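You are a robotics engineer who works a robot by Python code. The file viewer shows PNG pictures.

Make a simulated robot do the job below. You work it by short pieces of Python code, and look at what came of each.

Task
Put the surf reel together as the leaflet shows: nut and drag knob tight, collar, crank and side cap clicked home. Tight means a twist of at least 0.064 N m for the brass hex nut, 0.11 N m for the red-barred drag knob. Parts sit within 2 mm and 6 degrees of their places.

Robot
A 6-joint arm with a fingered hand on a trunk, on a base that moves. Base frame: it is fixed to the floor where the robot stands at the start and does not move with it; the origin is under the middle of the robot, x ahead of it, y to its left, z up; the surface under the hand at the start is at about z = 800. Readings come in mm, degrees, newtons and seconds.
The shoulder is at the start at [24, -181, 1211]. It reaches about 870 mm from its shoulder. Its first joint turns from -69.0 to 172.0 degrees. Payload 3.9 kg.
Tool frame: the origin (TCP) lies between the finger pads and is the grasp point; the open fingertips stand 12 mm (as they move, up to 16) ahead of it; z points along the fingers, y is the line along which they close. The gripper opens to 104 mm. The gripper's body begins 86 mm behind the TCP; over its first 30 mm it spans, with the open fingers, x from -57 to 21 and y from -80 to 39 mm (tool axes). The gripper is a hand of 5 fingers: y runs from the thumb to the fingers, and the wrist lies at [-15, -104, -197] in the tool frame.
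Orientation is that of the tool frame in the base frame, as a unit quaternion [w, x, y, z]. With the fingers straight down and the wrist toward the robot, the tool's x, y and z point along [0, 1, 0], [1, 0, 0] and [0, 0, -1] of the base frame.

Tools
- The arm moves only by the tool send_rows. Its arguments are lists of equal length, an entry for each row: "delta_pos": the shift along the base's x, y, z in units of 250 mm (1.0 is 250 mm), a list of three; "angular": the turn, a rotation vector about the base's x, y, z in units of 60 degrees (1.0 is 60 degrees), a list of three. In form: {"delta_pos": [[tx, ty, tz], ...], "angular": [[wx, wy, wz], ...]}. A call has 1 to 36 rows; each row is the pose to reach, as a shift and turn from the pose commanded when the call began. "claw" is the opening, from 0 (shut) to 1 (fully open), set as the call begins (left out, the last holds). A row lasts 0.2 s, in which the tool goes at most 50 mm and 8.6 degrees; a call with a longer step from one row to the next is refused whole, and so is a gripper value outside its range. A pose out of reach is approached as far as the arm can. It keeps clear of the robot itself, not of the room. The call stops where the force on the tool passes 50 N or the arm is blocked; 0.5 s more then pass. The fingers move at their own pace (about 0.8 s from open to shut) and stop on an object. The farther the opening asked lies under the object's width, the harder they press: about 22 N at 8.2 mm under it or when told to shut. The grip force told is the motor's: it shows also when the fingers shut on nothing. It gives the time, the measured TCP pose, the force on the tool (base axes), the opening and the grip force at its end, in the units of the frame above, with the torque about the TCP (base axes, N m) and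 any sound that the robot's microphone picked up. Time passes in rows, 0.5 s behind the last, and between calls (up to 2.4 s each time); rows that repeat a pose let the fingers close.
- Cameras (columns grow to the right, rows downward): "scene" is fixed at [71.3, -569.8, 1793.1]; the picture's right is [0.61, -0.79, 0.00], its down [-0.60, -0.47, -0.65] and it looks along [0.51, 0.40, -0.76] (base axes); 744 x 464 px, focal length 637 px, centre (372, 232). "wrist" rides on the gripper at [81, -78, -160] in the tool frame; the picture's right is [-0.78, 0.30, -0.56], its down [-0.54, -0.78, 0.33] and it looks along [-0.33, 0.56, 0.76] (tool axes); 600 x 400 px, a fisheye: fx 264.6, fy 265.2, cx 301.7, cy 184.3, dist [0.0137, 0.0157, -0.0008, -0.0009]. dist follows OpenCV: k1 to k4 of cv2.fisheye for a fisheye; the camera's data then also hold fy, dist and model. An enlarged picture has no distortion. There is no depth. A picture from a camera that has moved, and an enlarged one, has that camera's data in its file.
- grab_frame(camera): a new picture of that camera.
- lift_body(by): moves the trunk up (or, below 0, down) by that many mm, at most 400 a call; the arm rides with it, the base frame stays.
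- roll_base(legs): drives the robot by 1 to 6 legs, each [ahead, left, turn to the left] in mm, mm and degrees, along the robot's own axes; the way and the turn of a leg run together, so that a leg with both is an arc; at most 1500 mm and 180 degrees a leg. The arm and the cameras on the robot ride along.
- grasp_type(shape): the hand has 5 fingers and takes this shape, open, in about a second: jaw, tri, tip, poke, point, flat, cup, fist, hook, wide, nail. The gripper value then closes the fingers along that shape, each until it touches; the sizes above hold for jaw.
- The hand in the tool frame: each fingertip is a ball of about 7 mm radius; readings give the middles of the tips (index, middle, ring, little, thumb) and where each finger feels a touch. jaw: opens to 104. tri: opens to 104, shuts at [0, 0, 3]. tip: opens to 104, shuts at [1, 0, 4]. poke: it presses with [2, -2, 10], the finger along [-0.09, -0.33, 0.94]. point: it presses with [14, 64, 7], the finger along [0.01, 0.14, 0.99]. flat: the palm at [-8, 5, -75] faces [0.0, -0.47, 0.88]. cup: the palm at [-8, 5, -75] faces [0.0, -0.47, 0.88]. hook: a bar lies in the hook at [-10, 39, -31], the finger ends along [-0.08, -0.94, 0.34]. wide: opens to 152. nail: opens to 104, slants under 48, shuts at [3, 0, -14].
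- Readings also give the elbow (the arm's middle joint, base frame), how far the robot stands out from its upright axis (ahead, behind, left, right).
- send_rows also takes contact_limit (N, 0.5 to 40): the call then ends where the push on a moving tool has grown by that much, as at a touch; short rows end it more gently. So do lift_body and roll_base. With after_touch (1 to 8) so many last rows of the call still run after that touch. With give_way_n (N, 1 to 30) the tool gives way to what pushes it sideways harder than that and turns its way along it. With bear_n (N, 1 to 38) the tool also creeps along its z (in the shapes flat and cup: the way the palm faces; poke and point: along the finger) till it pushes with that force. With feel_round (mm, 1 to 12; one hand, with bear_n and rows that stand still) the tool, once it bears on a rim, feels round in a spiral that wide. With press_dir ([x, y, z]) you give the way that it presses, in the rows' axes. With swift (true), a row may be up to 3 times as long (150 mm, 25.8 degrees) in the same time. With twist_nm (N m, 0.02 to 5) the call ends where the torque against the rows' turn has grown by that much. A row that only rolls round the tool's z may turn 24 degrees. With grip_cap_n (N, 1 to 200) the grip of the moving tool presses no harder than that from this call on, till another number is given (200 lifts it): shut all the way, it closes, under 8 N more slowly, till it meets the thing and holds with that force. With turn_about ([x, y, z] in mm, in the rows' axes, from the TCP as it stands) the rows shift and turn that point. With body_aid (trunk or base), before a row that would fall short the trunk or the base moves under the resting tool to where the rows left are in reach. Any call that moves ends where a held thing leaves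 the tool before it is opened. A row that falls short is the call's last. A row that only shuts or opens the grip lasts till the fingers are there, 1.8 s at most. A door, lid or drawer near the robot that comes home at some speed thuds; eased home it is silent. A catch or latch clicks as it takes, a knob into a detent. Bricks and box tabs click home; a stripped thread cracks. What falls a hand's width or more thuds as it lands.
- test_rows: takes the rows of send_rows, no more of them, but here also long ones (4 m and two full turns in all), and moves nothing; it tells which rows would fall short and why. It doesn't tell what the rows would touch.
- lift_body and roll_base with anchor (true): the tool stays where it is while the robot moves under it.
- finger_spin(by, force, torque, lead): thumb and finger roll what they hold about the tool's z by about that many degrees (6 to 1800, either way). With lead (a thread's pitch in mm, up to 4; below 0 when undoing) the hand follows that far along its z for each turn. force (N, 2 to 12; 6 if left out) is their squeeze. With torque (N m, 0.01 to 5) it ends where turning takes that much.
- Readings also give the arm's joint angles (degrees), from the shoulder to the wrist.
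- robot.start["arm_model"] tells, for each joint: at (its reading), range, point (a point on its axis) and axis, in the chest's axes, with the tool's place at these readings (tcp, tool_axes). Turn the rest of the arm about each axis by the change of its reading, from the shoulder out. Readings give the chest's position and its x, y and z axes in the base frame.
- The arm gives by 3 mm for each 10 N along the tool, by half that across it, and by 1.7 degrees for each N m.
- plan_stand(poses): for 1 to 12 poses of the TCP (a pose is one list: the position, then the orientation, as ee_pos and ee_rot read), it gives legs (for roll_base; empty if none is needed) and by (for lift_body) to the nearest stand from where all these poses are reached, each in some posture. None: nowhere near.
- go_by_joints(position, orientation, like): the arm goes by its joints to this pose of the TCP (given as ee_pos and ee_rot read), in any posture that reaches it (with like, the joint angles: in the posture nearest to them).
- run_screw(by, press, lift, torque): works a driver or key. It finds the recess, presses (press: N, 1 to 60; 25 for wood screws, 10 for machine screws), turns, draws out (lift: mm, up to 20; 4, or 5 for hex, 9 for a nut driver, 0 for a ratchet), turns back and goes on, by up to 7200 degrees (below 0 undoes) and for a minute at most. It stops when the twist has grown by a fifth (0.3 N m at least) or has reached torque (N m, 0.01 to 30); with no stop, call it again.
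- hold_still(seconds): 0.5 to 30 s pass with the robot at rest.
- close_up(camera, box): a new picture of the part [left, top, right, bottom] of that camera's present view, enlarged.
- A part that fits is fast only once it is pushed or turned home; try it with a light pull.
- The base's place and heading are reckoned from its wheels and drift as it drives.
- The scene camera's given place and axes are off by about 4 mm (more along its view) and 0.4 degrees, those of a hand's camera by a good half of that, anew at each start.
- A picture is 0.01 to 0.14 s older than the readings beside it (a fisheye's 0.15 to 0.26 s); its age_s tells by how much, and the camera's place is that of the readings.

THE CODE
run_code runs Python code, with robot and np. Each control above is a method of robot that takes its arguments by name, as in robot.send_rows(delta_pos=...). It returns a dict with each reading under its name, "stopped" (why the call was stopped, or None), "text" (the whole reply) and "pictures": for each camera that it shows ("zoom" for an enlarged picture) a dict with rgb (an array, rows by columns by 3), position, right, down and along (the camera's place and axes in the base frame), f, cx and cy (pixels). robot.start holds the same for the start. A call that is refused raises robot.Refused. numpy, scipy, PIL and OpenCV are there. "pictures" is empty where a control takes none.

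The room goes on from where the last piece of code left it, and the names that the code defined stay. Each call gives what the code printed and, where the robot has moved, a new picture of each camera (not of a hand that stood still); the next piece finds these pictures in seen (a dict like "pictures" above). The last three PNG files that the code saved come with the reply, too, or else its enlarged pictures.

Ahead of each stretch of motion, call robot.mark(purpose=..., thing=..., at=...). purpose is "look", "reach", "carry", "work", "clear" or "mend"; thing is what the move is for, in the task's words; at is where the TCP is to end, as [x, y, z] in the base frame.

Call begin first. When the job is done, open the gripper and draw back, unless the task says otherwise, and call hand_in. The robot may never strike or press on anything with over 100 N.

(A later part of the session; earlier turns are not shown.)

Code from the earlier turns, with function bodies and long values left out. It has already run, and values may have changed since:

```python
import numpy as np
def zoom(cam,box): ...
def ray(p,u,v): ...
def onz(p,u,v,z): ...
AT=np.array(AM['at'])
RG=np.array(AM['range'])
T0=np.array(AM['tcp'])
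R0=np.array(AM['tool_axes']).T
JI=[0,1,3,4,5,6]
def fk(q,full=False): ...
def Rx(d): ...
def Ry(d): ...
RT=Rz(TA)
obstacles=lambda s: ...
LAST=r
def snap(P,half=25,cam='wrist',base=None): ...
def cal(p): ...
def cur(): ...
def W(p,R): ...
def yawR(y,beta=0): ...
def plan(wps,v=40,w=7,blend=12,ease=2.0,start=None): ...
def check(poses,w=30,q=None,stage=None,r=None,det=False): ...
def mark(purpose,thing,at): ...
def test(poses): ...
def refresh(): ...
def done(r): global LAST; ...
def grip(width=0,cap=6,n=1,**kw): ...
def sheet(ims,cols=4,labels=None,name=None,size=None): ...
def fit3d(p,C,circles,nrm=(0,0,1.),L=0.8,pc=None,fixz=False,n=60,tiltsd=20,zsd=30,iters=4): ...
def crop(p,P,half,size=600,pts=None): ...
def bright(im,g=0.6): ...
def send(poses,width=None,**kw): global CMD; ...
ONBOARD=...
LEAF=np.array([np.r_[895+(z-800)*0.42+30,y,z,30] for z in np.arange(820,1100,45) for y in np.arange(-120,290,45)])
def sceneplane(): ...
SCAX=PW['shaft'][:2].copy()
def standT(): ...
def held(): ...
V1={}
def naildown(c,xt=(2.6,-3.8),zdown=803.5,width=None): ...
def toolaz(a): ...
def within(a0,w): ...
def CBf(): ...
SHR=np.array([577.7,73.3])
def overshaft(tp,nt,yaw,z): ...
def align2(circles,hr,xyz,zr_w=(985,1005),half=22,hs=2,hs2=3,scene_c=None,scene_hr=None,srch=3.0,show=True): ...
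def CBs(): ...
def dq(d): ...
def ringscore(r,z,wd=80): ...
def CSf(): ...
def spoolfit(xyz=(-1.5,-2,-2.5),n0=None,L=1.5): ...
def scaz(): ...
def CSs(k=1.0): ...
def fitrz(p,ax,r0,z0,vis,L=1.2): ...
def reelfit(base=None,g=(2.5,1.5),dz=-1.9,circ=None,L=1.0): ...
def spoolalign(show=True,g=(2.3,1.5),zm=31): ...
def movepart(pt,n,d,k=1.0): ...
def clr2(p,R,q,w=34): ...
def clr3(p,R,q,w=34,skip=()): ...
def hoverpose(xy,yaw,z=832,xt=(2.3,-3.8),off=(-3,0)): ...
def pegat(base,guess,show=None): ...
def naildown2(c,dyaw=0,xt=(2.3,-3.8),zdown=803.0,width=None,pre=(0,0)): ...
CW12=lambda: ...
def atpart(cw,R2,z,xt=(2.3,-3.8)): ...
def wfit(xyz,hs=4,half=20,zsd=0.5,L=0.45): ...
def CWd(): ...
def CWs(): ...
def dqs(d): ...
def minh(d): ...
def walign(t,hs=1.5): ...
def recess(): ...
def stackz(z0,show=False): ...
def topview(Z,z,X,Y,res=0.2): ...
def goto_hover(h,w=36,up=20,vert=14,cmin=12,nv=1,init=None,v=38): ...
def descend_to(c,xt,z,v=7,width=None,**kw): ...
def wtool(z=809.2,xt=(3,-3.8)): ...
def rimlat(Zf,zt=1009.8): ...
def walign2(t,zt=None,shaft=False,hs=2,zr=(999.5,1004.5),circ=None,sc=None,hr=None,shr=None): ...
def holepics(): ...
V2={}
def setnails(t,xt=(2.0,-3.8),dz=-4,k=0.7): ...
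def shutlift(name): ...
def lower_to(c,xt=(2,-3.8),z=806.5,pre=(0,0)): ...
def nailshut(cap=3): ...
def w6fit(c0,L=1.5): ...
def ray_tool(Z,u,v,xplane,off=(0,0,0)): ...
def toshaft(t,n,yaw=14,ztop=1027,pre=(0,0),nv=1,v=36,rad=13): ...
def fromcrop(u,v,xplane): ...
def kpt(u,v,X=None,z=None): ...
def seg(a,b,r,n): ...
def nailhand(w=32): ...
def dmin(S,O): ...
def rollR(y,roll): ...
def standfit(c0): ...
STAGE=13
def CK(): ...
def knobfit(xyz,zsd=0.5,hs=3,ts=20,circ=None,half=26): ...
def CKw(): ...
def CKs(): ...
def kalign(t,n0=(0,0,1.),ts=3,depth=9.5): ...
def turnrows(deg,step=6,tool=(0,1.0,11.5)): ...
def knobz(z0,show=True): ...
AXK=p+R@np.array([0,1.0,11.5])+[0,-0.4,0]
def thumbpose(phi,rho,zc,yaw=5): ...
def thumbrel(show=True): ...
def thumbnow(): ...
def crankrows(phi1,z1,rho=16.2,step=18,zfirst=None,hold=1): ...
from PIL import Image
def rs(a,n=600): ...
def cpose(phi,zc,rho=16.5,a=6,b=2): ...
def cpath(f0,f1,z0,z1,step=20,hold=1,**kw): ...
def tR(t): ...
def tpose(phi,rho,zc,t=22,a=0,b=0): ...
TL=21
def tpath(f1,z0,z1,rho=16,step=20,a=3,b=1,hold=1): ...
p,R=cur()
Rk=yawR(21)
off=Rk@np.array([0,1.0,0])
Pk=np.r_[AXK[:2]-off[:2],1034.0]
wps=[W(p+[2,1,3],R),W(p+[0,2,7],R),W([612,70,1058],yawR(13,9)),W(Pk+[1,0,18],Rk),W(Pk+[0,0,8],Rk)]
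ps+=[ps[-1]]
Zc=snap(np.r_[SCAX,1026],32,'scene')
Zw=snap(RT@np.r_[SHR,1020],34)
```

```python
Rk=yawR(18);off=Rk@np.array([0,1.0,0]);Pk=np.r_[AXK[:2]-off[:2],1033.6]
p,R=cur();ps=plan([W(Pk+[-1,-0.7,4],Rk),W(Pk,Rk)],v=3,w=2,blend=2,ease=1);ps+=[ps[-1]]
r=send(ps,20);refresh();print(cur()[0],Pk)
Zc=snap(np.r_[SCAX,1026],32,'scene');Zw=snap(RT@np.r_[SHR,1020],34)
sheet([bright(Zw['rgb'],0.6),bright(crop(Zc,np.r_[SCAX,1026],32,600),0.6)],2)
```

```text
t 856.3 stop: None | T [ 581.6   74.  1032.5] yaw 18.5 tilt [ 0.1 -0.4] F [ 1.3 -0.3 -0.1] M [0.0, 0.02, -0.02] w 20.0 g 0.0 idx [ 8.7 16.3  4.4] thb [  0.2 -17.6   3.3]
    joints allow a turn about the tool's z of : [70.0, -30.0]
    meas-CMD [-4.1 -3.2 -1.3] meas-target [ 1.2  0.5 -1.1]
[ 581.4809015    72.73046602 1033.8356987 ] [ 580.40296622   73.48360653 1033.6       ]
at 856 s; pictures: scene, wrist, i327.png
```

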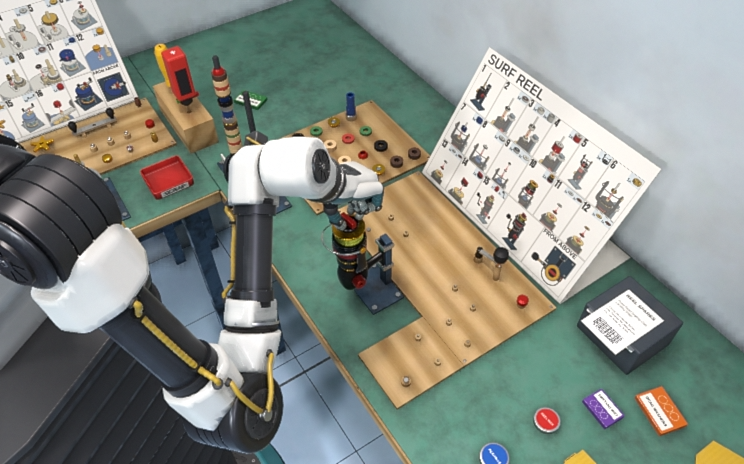

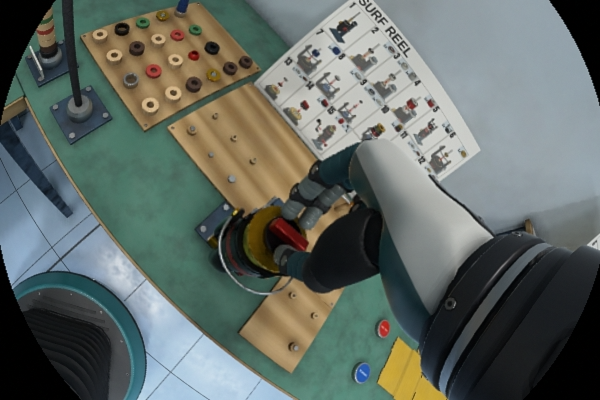

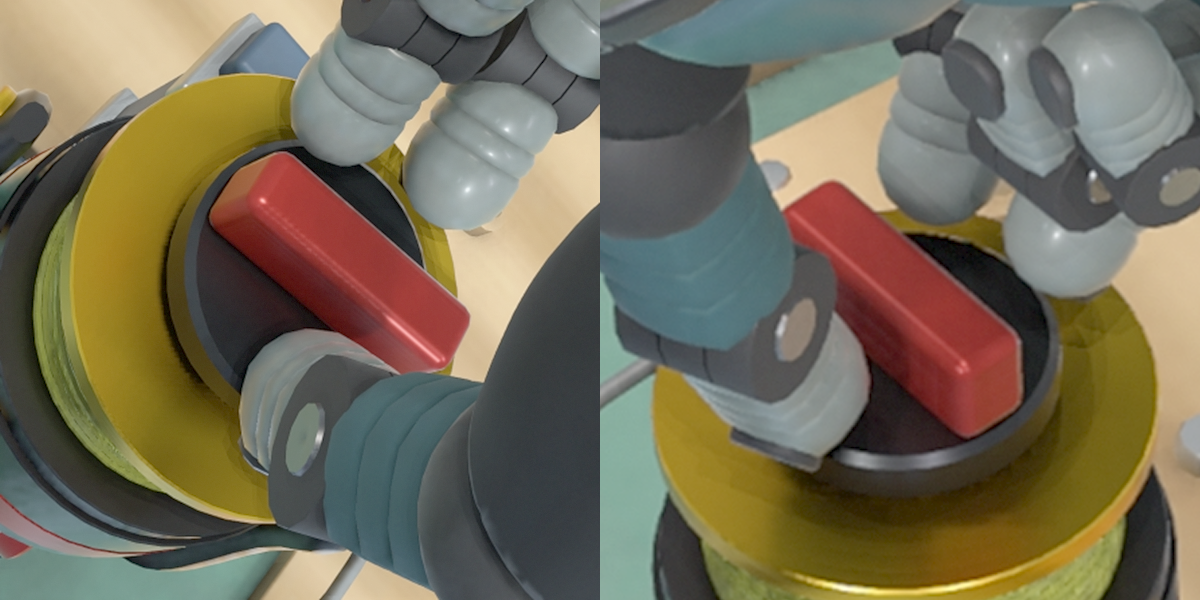

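```python
r=grip(0,cap=18,n=2)
def Mz_axis():
    r=robot.hold_still(seconds=0.6);done(r);p,R=cur();F=RT.T@np.array(LAST['force']);M=RT.T@np.array(LAST['torque']);d=(AXK-p)/1000
    return M[2]-(d[0]*F[1]-d[1]*F[0])
print(LAST['text'])
```

```text
t 857.6 stop: None | T [ 581.4   74.1 1032.2] yaw 18.5 tilt [ 0.  -0.3] F [-0.8 -0.7 -0.3] M [0.06, -0.02, 0.01] w 4.6 g 18.3 idx [7.  9.5 4. ] thb [ 0.6 -9.8  2.7]
    mean force : [0.3, -0.08, 0.62]
    touch : [[8.7, 6.3, 3.6], [-7.7, 3.8, 4.4], None, None, [0.5, -5.3, 3.5]]
    joints allow a turn about the tool's z of : [70.0, -30.0]
time: 857.6
ee_pos: [573.6, -120.2, 1032.2]
ee_rot: [0.001, 0.711, 0.704, -0.002]
force: [-1.0, -0.4, -0.3]
mean force: [0.3, -0.08, 0.62]
torque: [0.06, -0.02, 0.01]
gripper_width: 4.6
grasp_force: 18.3
shape: tri
fingertips: [[7.0, 9.5, 4.0], [-9.1, 8.3, 3.6], [-24.9, -6.9, -58.8], [-35.9, -7.6, -64.1], [0.6, -9.8, 2.7]]
touch: [[8.7, 6.3, 3.6], [-7.7, 3.8, 4.4], -, -, [0.5, -5.3, 3.5]]
joint angles: [-3.9, 22.9, 0.0, 136.2, 7.8, -96.8, 28.4]
elbow: [231.7, -214.4, 1047.8]
joints allow a turn about the tool's z of: [70.0, -30.0]
trunk travel left (down, up): [-457.0, 0.0]
robot x, y, heading: [131.7, 76.1, 15.7]
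stands out: [420.0, 326.0, 284.0, 380.0]
chest position: [102.9, 65.7, 1352.1]
chest axes: [[0.9629, 0.2698, 0.0001], [-0.2698, 0.9629, 0.0027], [0.0007, -0.0026, 1.0]]
at 858 s; pictures: scene, wrist
```

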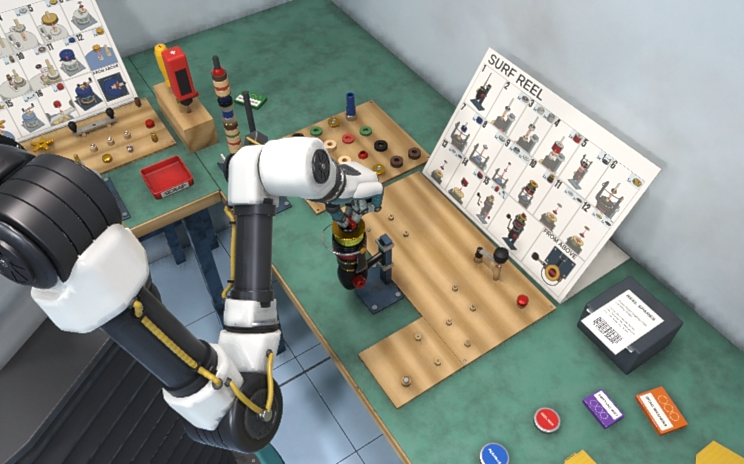

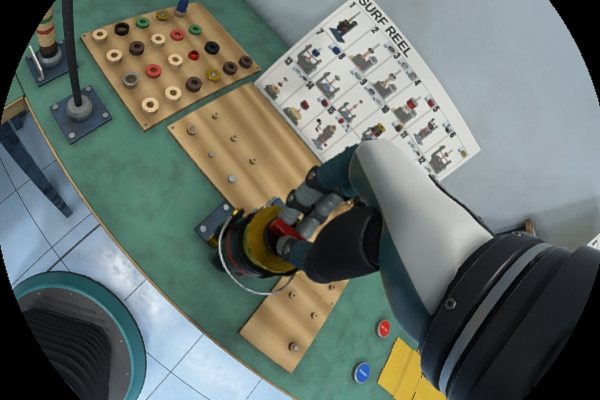

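```python
Zk0=snap(RT@np.r_[SHR,1020],34);Zs0=snap(np.r_[SCAX,1022],32,'scene')
kw,ta=turnrows(51,step=3,tool=(0,0,11.5))
print(robot.test_rows(**kw)['text'][:200])
mark('work','drag knob',cur()[0])
r=done(robot.send_rows(**kw,turn_about=ta,twist_nm=0.13))
Ms=[]
for i in range(6):
    refresh();Ms.append(LAST['torque'])
print(np.mean(Ms,0),np.std(Ms,0))
Zk1=snap(RT@np.r_[SHR,1020],34);Zs1=snap(np.r_[SCAX,1022],32,'scene')
sheet([bright(Zk0['rgb'],0.6),bright(crop(Zs0,np.r_[SCAX,1022],32,600),0.6),bright(Zk1['rgb'],0.6),bright(crop(Zs1,np.r_[SCAX,1022],32,600),0.6)],2)
```

```text
every row is in reach
fingertips at the last pose, as now bent (base frame): [[586.0, -124.0, 1029.0], [571.0, -133.0, 1029.0], [550.0, -131.0, 1092.0], [541.0, -137.0, 1098.0], [567.0, -113.0, 1030.0
t 860.4 stop: stopped in row 9: the torque grew by the amount asked; the commanded pose is now the measured one | T [ 581.9   75.3 1032.3] yaw -5.6 tilt [-0.2 -0. ] F [0.9 2.8 0.4] M [-0.04, -0.03, 0.2] w 4.6 g 18.5 idx [8.4 6.2 3.7] thb [-2.9 -9.9  2. ]
    touch : [[7.6, 2.5, 3.2], [-10.5, 6.2, 3.4], None, None, [-1.9, -4.7, 2.1]]
    joints allow a turn about the tool's z of : [40.0, -60.0]
    stopped in row 9 : the torque grew by the amount asked; the commanded pose is now the measured one
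[-0.04 -0.03  0.2 ] [0.00000000e+00 0.00000000e+00 2.77555756e-17]
at 860 s; pictures: scene, wrist, i328.png
```

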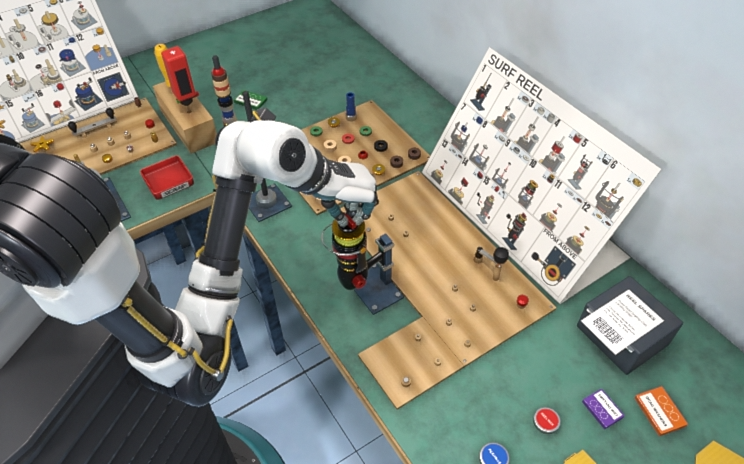

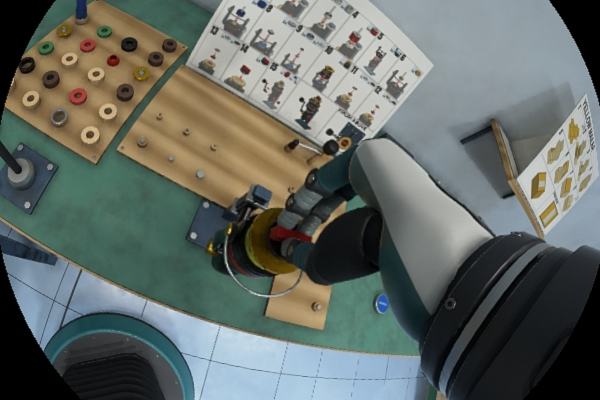

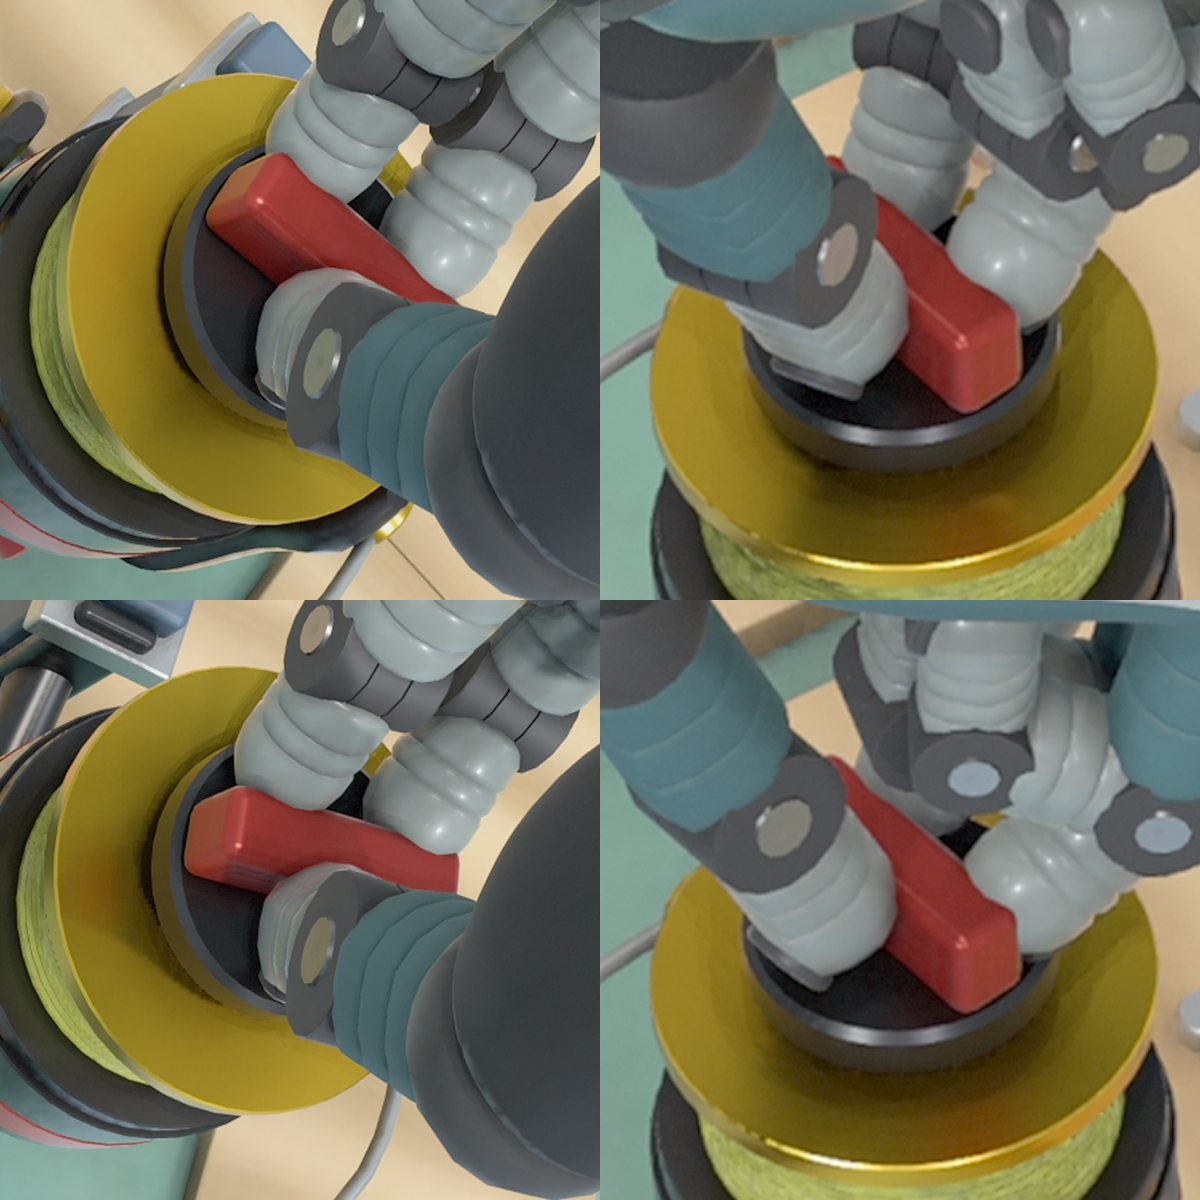

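```python
print(LEAF.shape)
Image.fromarray(LEAF).save('leaf.png')
sheet([bright(rs(V2[k]['rgb']),0.6) for k in ['redboss','redboss2','redboss3','gold1']],2)
sheet([bright(rs(i['rgb'],500),0.6) for i in [V1['crank'],V2['crank_a'],V2['crank_b'],V2['crank_c'],V1['cap'],V2['cap'],V2['cap2'],V2['cap3']]],4)
```

```text
(70, 4)
Traceback (most recent call last):
  File "code445", line 2, in <module>
    Image.fromarray(LEAF).save('leaf.png')
    ~~~~~~~~~~~~~~~~~~~~~~~~~~^^^^^^^^^^^^
OSError: cannot write mode F as PNG
at 860 s; pictures: none, as the robot has not moved
```

```python
za=zoom('scene',[455,180,545,270]);zb=zoom('scene',[520,225,600,305])
zw=zoom('wrist',[255,60,375,150])
sheet([rs(za['rgb'],700),rs(zb['rgb'],700)],2)
sheet([bright(rs(V2[k]['rgb']),0.6) for k in ['redboss','redboss2','redboss3','gold1']],2)
sheet([bright(rs(i['rgb'],450),0.6) for i in [V1['crank'],V2['crank_a'],V2['crank_b'],V2['crank_c'],V1['cap'],V2['cap'],V2['cap2'],V2['cap3']]],4)
```

```text
at 860 s; pictures: i329.png, i330.png, i331.png
```

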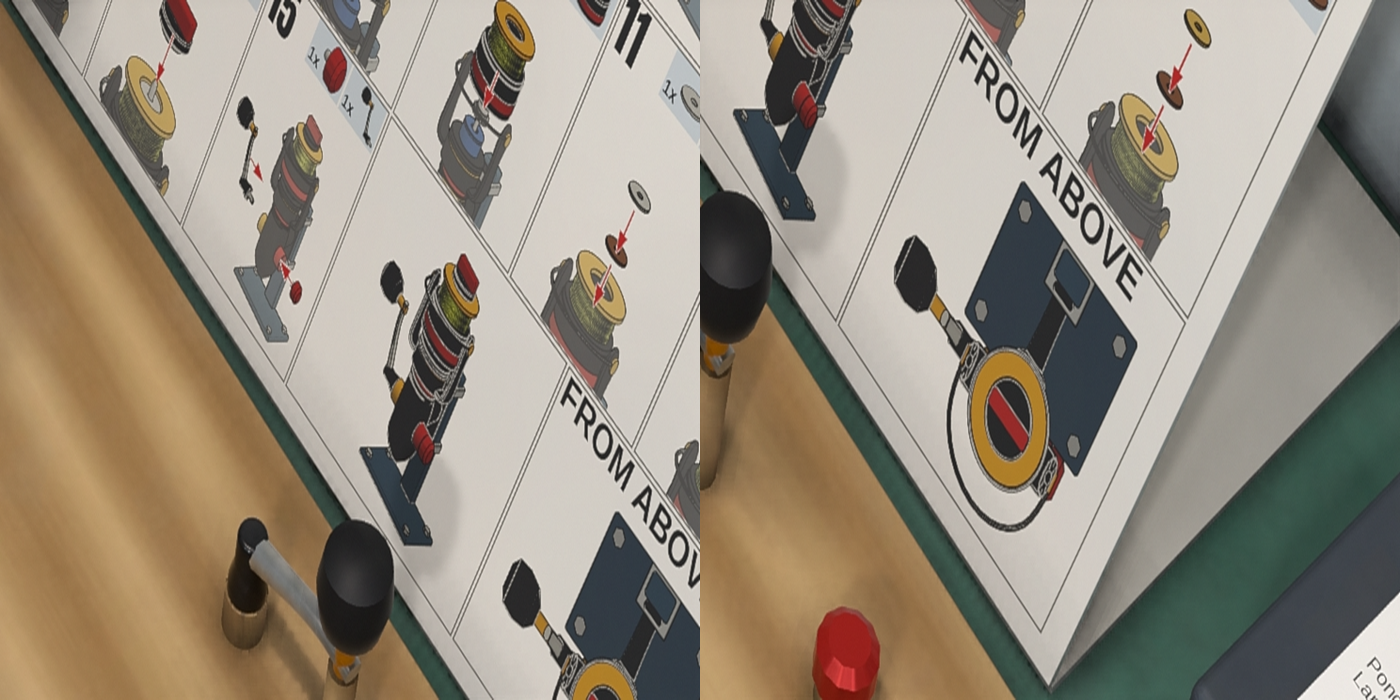

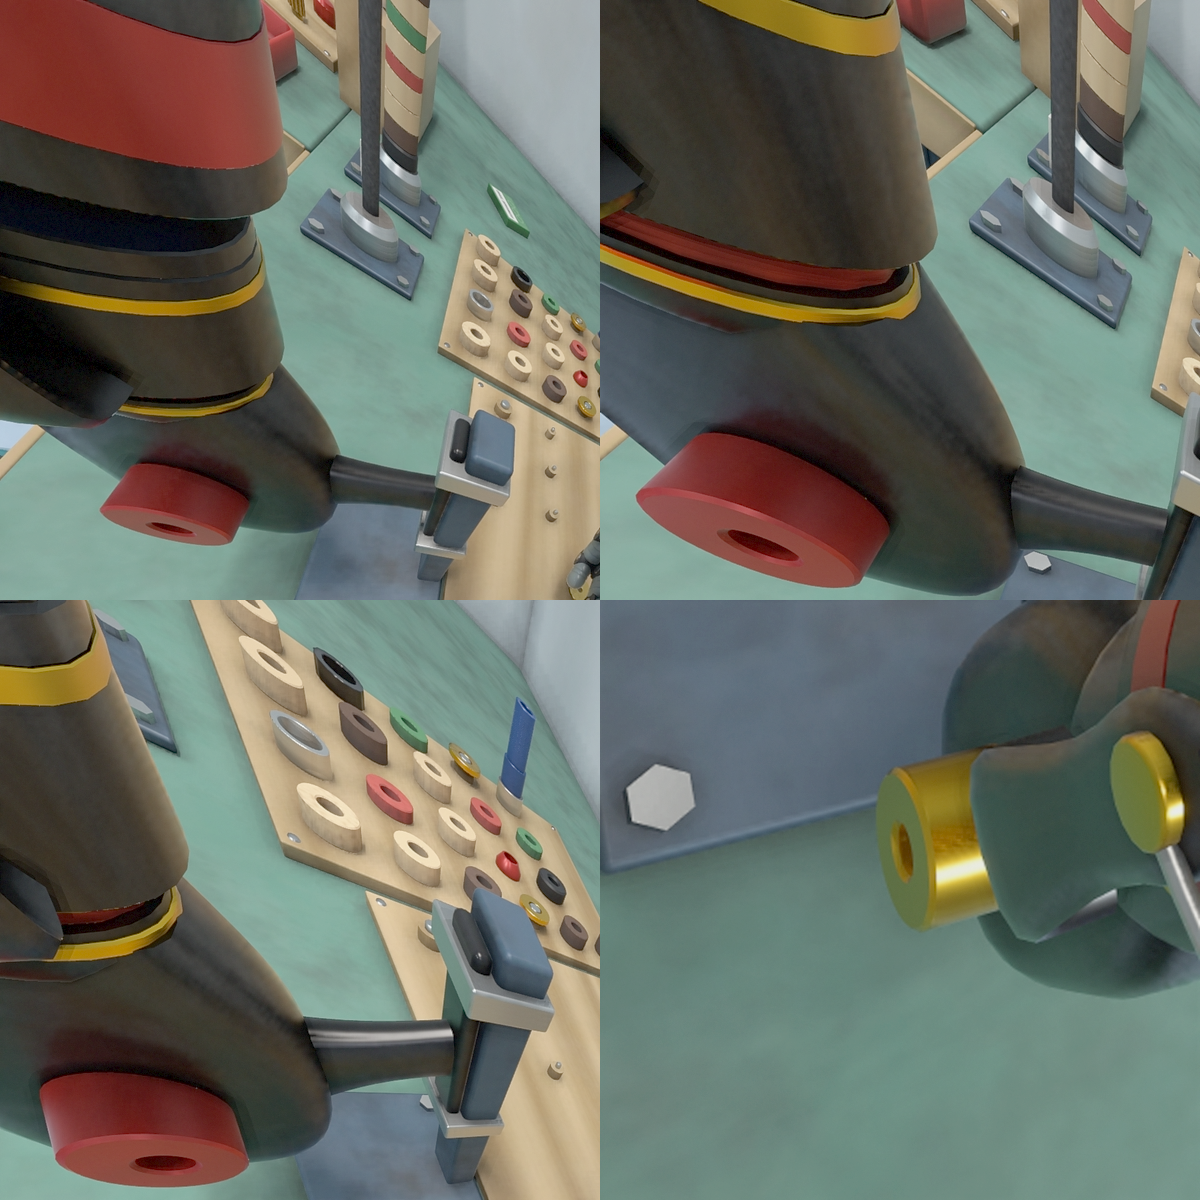

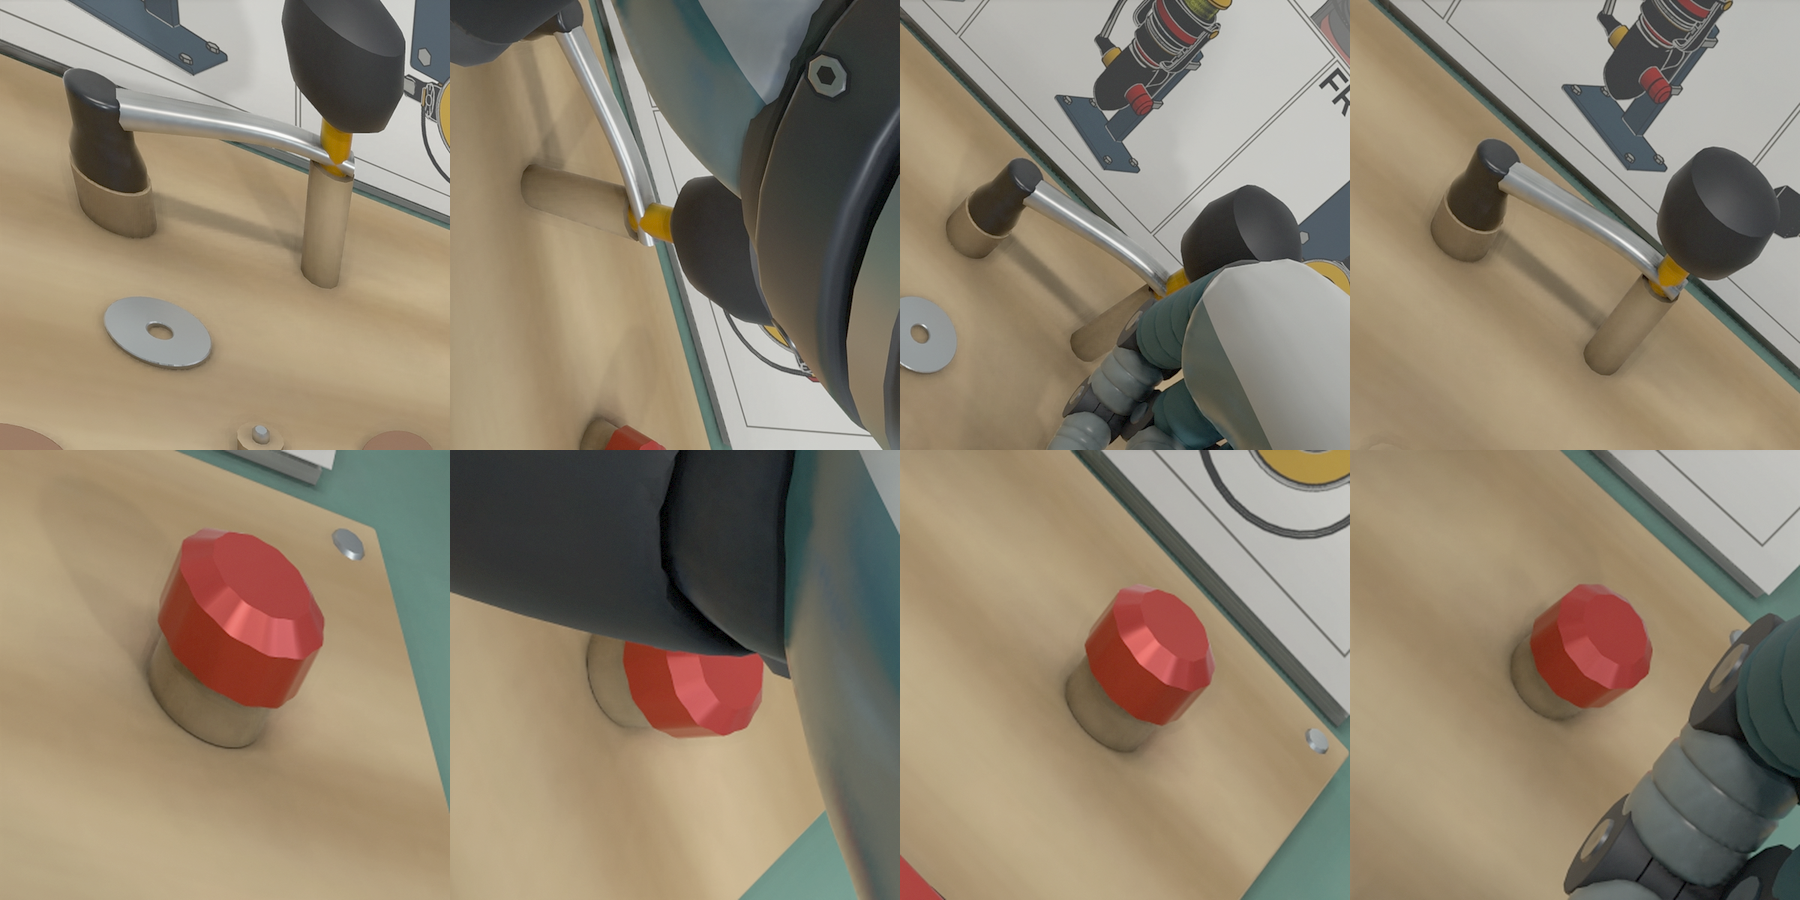

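```python
print(RG,JI,standT(),STAGE,ONBOARD.keys())
```

```text
[[ -66.  170.]
 [ -23.  147.]
 [   0.    0.]
 [   2.  144.]
 [-164.  164.]
 [-115.  115.]
 [-172.  172.]] [0, 1, 3, 4, 5, 6] (np.float64(99.51576782893906), np.float64(115.09970440195183), 34.8) 13 dict_keys(['crank'])
at 860 s; pictures: none, as the robot has not moved
```

```python
def rayT(p,u,v):
    o,d=ray(cal(p),u,v);d=np.array(d,float);return RT.T@o,RT.T@d/np.linalg.norm(d)
def triang(rs_):
    A=np.zeros((3,3));b=np.zeros(3)
    for o,d in rs_:
        M=np.eye(3)-np.outer(d,d);w=1.0;A+=M;b+=M@o
    x=np.linalg.solve(A,b);return x,[round(np.linalg.norm(np.cross(x-o,d)),2) for o,d in rs_]
def px(p,u,v,n=600): h,w=p['rgb'].shape[:2];return u*w/n,v*h/n
rr=[rayT(V2[k],*px(V2[k],*uv)) for k,uv in (('redboss',(172,529)),('redboss2',(163,547)),('redboss3',(165,563)))]
for o,d in rr: print(o.round(),d.round(2))
print(triang(rr))
o,d=rayT(V2['gold1'],*px(V2['gold1'],304,251));print(o.round(),d.round(2))
for zz in (880,885,890,895): print((o+d*(zz-o[2])/d[2]).round(1))
Zs=snap(RT@np.array([583,60,890.]),50,'scene');print(Zs['rgb'].shape)
sheet([bright(Zs['rgb'],0.6)],1)
```

```text
[634.   1. 994.] [-0.41  0.3  -0.86]
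[635.  -6. 967.] [-0.47  0.43 -0.77]
[607. -10. 975.] [-0.24  0.49 -0.84]
(array([580.75453379,  41.99563565, 882.08977893]), [np.float64(1.66), np.float64(1.68), np.float64(1.75)])
[ 568.  196. 1192.] [ 0.04 -0.28 -0.96]
[580.5 104.3 880. ]
[580.3 105.7 885. ]
[580.1 107.2 890. ]
[579.9 108.7 895. ]
(464, 744, 3)
at 860 s; pictures: i332.png
```

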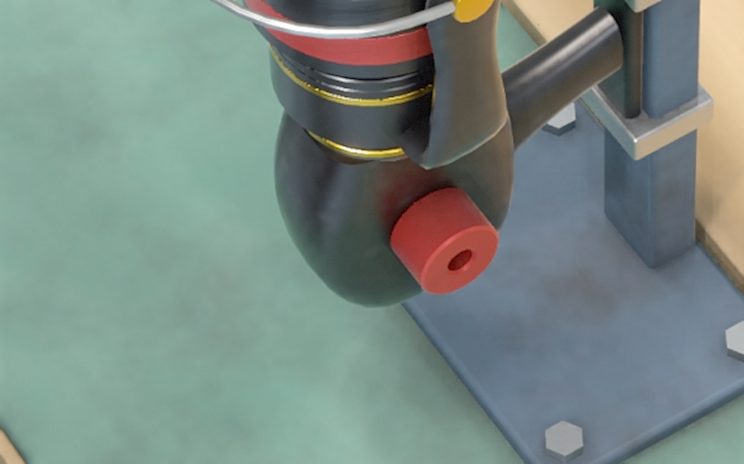

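```python
P,n2=sceneplane();PT_=RT.T@P;print('shaft scene',PT_.round(2),(RT.T@np.r_[SCAX,0]).round(2))
o,d=rayT(Zs,460,260);x=o+d*(PT_[0]-o[0])/d[0];print(x.round(2),(x-PT_).round(2),d.round(3))
ny=RT@np.array([0,-1.,0])
Zs2=snap(RT@x,16,'scene')
for rad in (8.5,9,9.5,10):
    c,n,inl,oo=fit3d(Zs2,RT@x,[(rad,0),(2.8,0)],nrm=ny,L=0.8,n=80,tiltsd=0.5,zsd=1.5,iters=5);print(rad,(RT.T@c).round(2),(RT.T@n).round(3),inl)
ims=[]
for k in ('redboss','redboss2','redboss3'):
    o,d=rr[['redboss','redboss2','redboss3'].index(k)];x0=o+d*(42-o[1])/d[1]
    c,n,inl,o2=fit3d(V2[k],RT@x0,[(9.3,0),(2.8,0)],nrm=ny,L=0.8,n=80,tiltsd=0.5,iters=5);print(k,x0.round(1),(RT.T@c).round(2),inl);ims.append(bright(rs(o2),0.6))
c,n,inl,oo=fit3d(Zs2,RT@x,[(9.3,0),(2.8,0)],nrm=ny,L=0.8,n=80,tiltsd=0.5,zsd=1.5,iters=5)
sheet([bright(oo,0.6)]+ims,2)
```

```text
shaft scene [582.74  74.28   0.  ] [582.91  74.18   0.  ]
[582.74  40.84 889.06] [  0.   -33.44 889.06] [ 0.291  0.504 -0.813]
8.5 [582.57  39.8  890.68] [-0.009 -1.     0.024] 0.59375
9 [582.3   39.36 891.34] [-0.018 -0.999  0.051] 0.64375
9.5 [581.91  38.75 892.36] [-0.008 -0.998  0.061] 0.7125
10 [581.59  38.85 892.08] [-0.005 -0.999  0.034] 0.75625
redboss [578.   42.  877.8] [586.34  36.05 895.13] 0.99375
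redboss2 [582.4  42.  881.6] [587.81  37.24 890.27] 0.90625
redboss3 [580.7  42.  885.3] [582.94  37.84 892.31] 0.91875
at 860 s; pictures: i333.png
```

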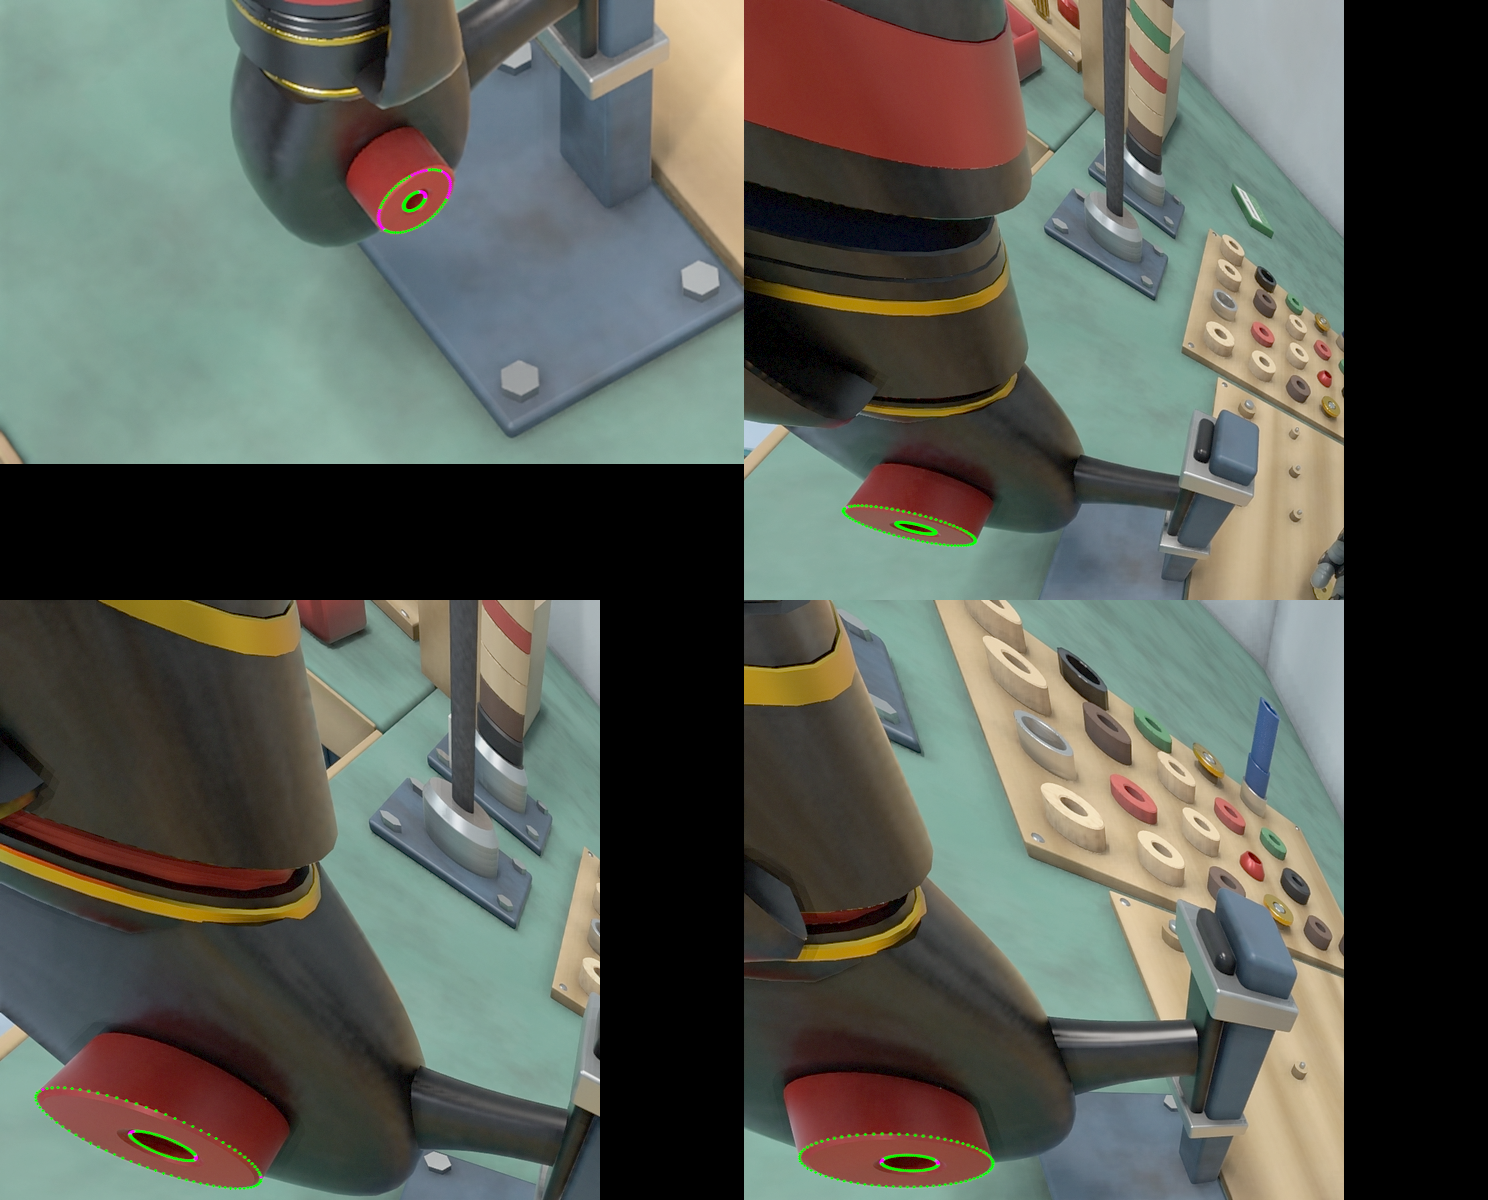

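```python
S_=robot.grab_frame(camera='scene')['pictures']['scene']
for nm,(u,v,z) in dict(corner=(218,192,800),front1=(330,378,800),front2=(405,462,800),left1=(100,232,800),left2=(160,212,800),rodbase=(268,205,806)).items():
    print(nm,(RT.T@onz(cal(S_),u,v,z)).round())
for k,o in obstacles(13).items(): o=np.array(o);print(k,len(o),o[:,:3].min(0).round(),o[:,:3].max(0).round(),o[:,3].max())
print(np.array(ONBOARD['crank']).round(1))
za=zoom('scene',[0,30,330,330]);sheet([za['rgb']],1)
sheet([robot.start['pictures']['scene']['rgb']],1)
```

```text
corner [484. 471. 800.]
front1 [466. -41. 800.]
front2 [ 492. -229.  800.]
left1 [235. 498. 800.]
left2 [358. 484. 800.]
rodbase [556. 372. 806.]
shaft 14 [583.  74. 930.] [ 583.   74. 1017.] 4.0
body 10 [583.  74. 860.] [643.  74. 925.] 27.0
post 18 [656.  68. 810.] [656.  80. 917.] 14.0
rod 25 [562. 388. 810.] [ 562.  388. 1090.] 8.0
rotor 30 [539.  35. 930.] [583. 113. 989.] 24.0
spool 38 [558.  52. 966.] [ 602.   96. 1015.] 8.0
[[ 8.290e+02  1.530e+01  8.080e+02  9.500e+00]
 [ 8.290e+02  1.530e+01  8.135e+02  9.500e+00]
 [ 8.290e+02  1.530e+01  8.190e+02  9.500e+00]
 [ 8.290e+02  1.530e+01  8.220e+02  8.000e+00]
 [ 8.290e+02  1.540e+01  8.265e+02  8.000e+00]
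 [ 8.290e+02  1.540e+01  8.310e+02  8.000e+00]
 [ 8.290e+02  1.540e+01  8.330e+02  6.800e+00]
 [ 8.290e+02  1.540e+01  8.360e+02  6.800e+00]
 [ 8.290e+02  1.540e+01  8.390e+02  6.800e+00]
 [ 8.290e+02  1.100e+01  8.400e+02  5.500e+00]
 [ 8.290e+02  7.500e+00  8.411e+02  5.500e+00]
 [ 8.290e+02  4.000e+00  8.423e+02  5.500e+00]
 [ 8.290e+02  5.000e-01  8.434e+02  5.500e+00]
 [ 8.290e+02 -3.000e+00  8.446e+02  5.500e+00]
 [ 8.290e+02 -6.500e+00  8.457e+02  5.500e+00]
 [ 8.290e+02 -1.000e+01  8.469e+02  5.500e+00]
 [ 8.290e+02 -1.350e+01  8.480e+02  5.500e+00]
 [ 8.290e+02 -1.350e+01  8.480e+02  5.000e+00]
 [ 8.290e+02 -1.770e+01  8.486e+02  5.000e+00]
 [ 8.290e+02 -2.190e+01  8.491e+02  5.000e+00]
 [ 8.290e+02 -2.610e+01  8.497e+02  5.000e+00]
 [ 8.290e+02 -3.040e+01  8.503e+02  5.000e+00]
 [ 8.290e+02 -3.460e+01  8.509e+02  5.000e+00]
 [ 8.290e+02 -3.880e+01  8.514e+02  5.000e+00]
 [ 8.290e+02 -4.300e+01  8.520e+02  5.000e+00]
 [ 8.290e+02 -3.770e+01  8.100e+02  6.500e+00]
 [ 8.290e+02 -3.770e+01  8.153e+02  6.500e+00]
 [ 8.290e+02 -3.770e+01  8.207e+02  6.500e+00]
 [ 8.290e+02 -3.770e+01  8.260e+02  6.500e+00]
 [ 8.290e+02 -3.770e+01  8.313e+02  6.500e+00]
 [ 8.290e+02 -3.770e+01  8.367e+02  6.500e+00]
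 [ 8.290e+02 -3.770e+01  8.420e+02  6.500e+00]
 [ 8.290e+02 -3.770e+01  8.473e+02  6.500e+00]
 [ 8.290e+02 -3.770e+01  8.527e+02  6.500e+00]
 [ 8.290e+02 -3.770e+01  8.580e+02  6.500e+00]
 [ 8.290e+02 -3.800e+01  8.720e+02  1.500e+01]
 [ 8.290e+02 -3.800e+01  8.780e+02  1.500e+01]]
at 860 s; pictures: i334.png, i335.png
```

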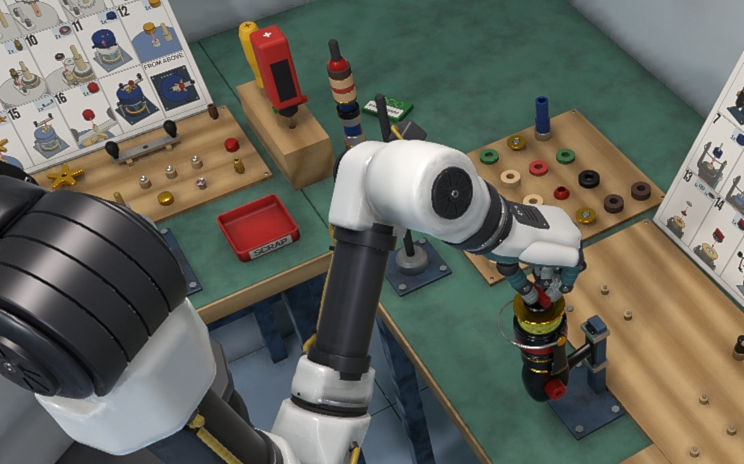

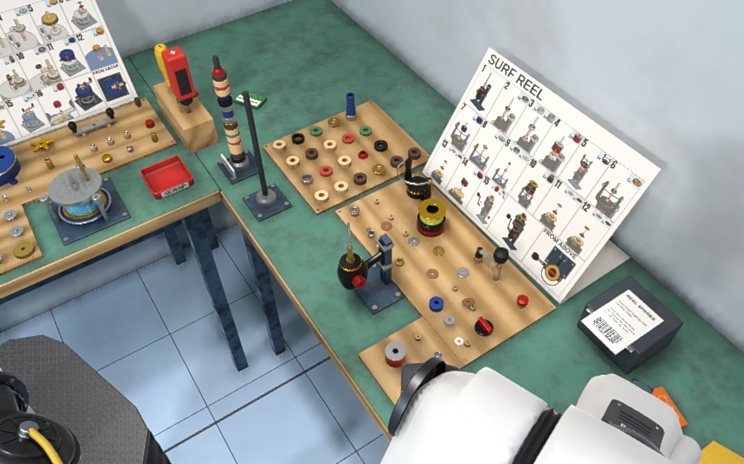

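```python
S0p=robot.start['pictures']['scene']
b2=RT.T@onz(cal(S0p),238,162,812);print('rod2',b2.round())
o,d=rayT(S0p,218,57);s=((b2[:2]-o[:2])@d[:2])/(d[:2]@d[:2]);print((o+s*d).round())
b1=RT.T@onz(cal(S0p),266,198,815);o,d=rayT(S0p,247,93);s=((b1[:2]-o[:2])@d[:2])/(d[:2]@d[:2]);print('rod1',b1.round(),(o+s*d).round())
_,_,P_,A_=fk(AT,True);print('flange axis in tool',(R0.T@A_[5]).round(2),[(R0.T@(x-T0)).round() for x in P_[3:]])
def trihand(w=13,shape='tri'):
    h=w/2
    S=seg((0,-h-7,2.5),(0,-h-20,-14),8,4)+seg((0,-h-20,-14),(0,-h*0.3-40,-48),10,5)
    xs=((7,4),(-10,-12)) if shape=='tri' else ((2,4),)
    for x,xm in xs:
        S+=seg((x,h+7,4),(x,h+21,-9),7.8,3)+seg((x,h+21,-9),((x+xm)/2,h*0.6+38,-32),8.5,4)+seg(((x+xm)/2,h*0.6+38,-32),(xm,36,-75),9,5)
    cur_=(((-26,20,-44),(-25,-7,-48),(-28,30,-78)),((-42,12,-47),(-39,-9,-54),(-44,20,-80)))+((((-10,27,-38),(-9,0,-40),(-12,36,-75)),) if shape!='tri' else ())
    for pip,dip,mcp in cur_: S+=seg(pip,dip,8.5,4)+seg(pip,mcp,9,5)
    return np.array(S)
def graspR(psi,tau=0,beta=0): return yawR(psi)@Ry(tau)@Rx(beta)
print(graspR(0,20,0)[:,2].round(2),graspR(0,0,20)[:,2].round(2))
OC=np.array([833,16.3,821.5]);GB=np.array([582.7,107.7,889.]);RB=np.array([582.7,40.8,889.]);RC=Rx(-90)
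CRK=np.array(seg((0,-4,18.5),(0,-29,26.5),4.5,7)+seg((0,-29,26.5),(0,-58,30.5),4.5,7)+seg((0,-53,34),(0,-53,42),4.5,3)+[np.r_[0,-53,52,13.5],np.r_[0,-53,57,12.5]])
def place(S,p,R): return np.c_[S[:,:3]@R.T+p,S[:,3]]
for shape in ('tri','tip'):
  print(shape)
  for tau in (-30,-15,0,15,30):
    print(tau,[ (psi,dmin(place(trihand(13,shape),np.array([0,0,15.]),graspR(psi,tau)),CRK)[0]) for psi in (-45,-30,-15,0,15,30,45,60)])
```

```text
rod2 [556. 520. 812.]
[ 565.  518. 1083.]
rod1 [559. 384. 815.] [ 562.  383. 1086.]
flange axis in tool [-0.   0.6  0.8] [array([  43., -242.,  -42.]), array([ -15., -104., -197.]), array([ -15.,  -71., -153.])]
[ 0.    0.34 -0.94] [-0.34  0.   -0.94]
tri
-30 [(-45, np.float64(-6.0)), (-30, np.float64(-3.6)), (-15, np.float64(-0.9)), (0, np.float64(1.8)), (15, np.float64(1.4)), (30, np.float64(0.5)), (45, np.float64(-1.1)), (60, np.float64(-2.6))]
-15 [(-45, np.float64(-3.3)), (-30, np.float64(-1.9)), (-15, np.float64(0.5)), (0, np.float64(2.6)), (15, np.float64(1.7)), (30, np.float64(0.7)), (45, np.float64(-0.7)), (60, np.float64(-2.2))]
0 [(-45, np.float64(-2.5)), (-30, np.float64(-5.7)), (-15, np.float64(-10.9)), (0, np.float64(-6.1)), (15, np.float64(-3.3)), (30, np.float64(0.9)), (45, np.float64(-0.4)), (60, np.float64(-2.5))]
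15 [(-45, np.float64(-7.2)), (-30, np.float64(-13.5)), (-15, np.float64(-19.1)), (0, np.float64(-18.6)), (15, np.float64(-16.3)), (30, np.float64(-2.9)), (45, np.float64(-0.1)), (60, np.float64(-7.2))]
30 [(-45, np.float64(-19.3)), (-30, np.float64(-15.4)), (-15, np.float64(-12.3)), (0, np.float64(-9.8)), (15, np.float64(-10.2)), (30, np.float64(-0.9)), (45, np.float64(-8.6)), (60, np.float64(-17.8))]
tip
-30 [(-45, np.float64(1.0)), (-30, np.float64(2.0)), (-15, np.float64(2.9)), (0, np.float64(2.4)), (15, np.float64(1.4)), (30, np.float64(0.5)), (45, np.float64(-1.1)), (60, np.float64(-2.6))]
-15 [(-45, np.float64(1.5)), (-30, np.float64(2.3)), (-15, np.float64(3.2)), (0, np.float64(2.6)), (15, np.float64(1.7)), (30, np.float64(0.7)), (45, np.float64(-0.7)), (60, np.float64(-2.2))]
0 [(-45, np.float64(-0.5)), (-30, np.float64(-5.7)), (-15, np.float64(-10.9)), (0, np.float64(-6.1)), (15, np.float64(-3.3)), (30, np.float64(0.9)), (45, np.float64(-0.4)), (60, np.float64(-2.5))]
15 [(-45, np.float64(-6.3)), (-30, np.float64(-13.5)), (-15, np.float64(-19.1)), (0, np.float64(-18.6)), (15, np.float64(-16.3)), (30, np.float64(-2.9)), (45, np.float64(-0.1)), (60, np.float64(-7.2))]
30 [(-45, np.float64(-15.3)), (-30, np.float64(-15.4)), (-15, np.float64(-12.3)), (0, np.float64(-9.8)), (15, np.float64(-10.2)), (30, np.float64(-0.9)), (45, np.float64(-8.6)), (60, np.float64(-17.8))]
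at 860 s; pictures: none, as the robot has not moved
```

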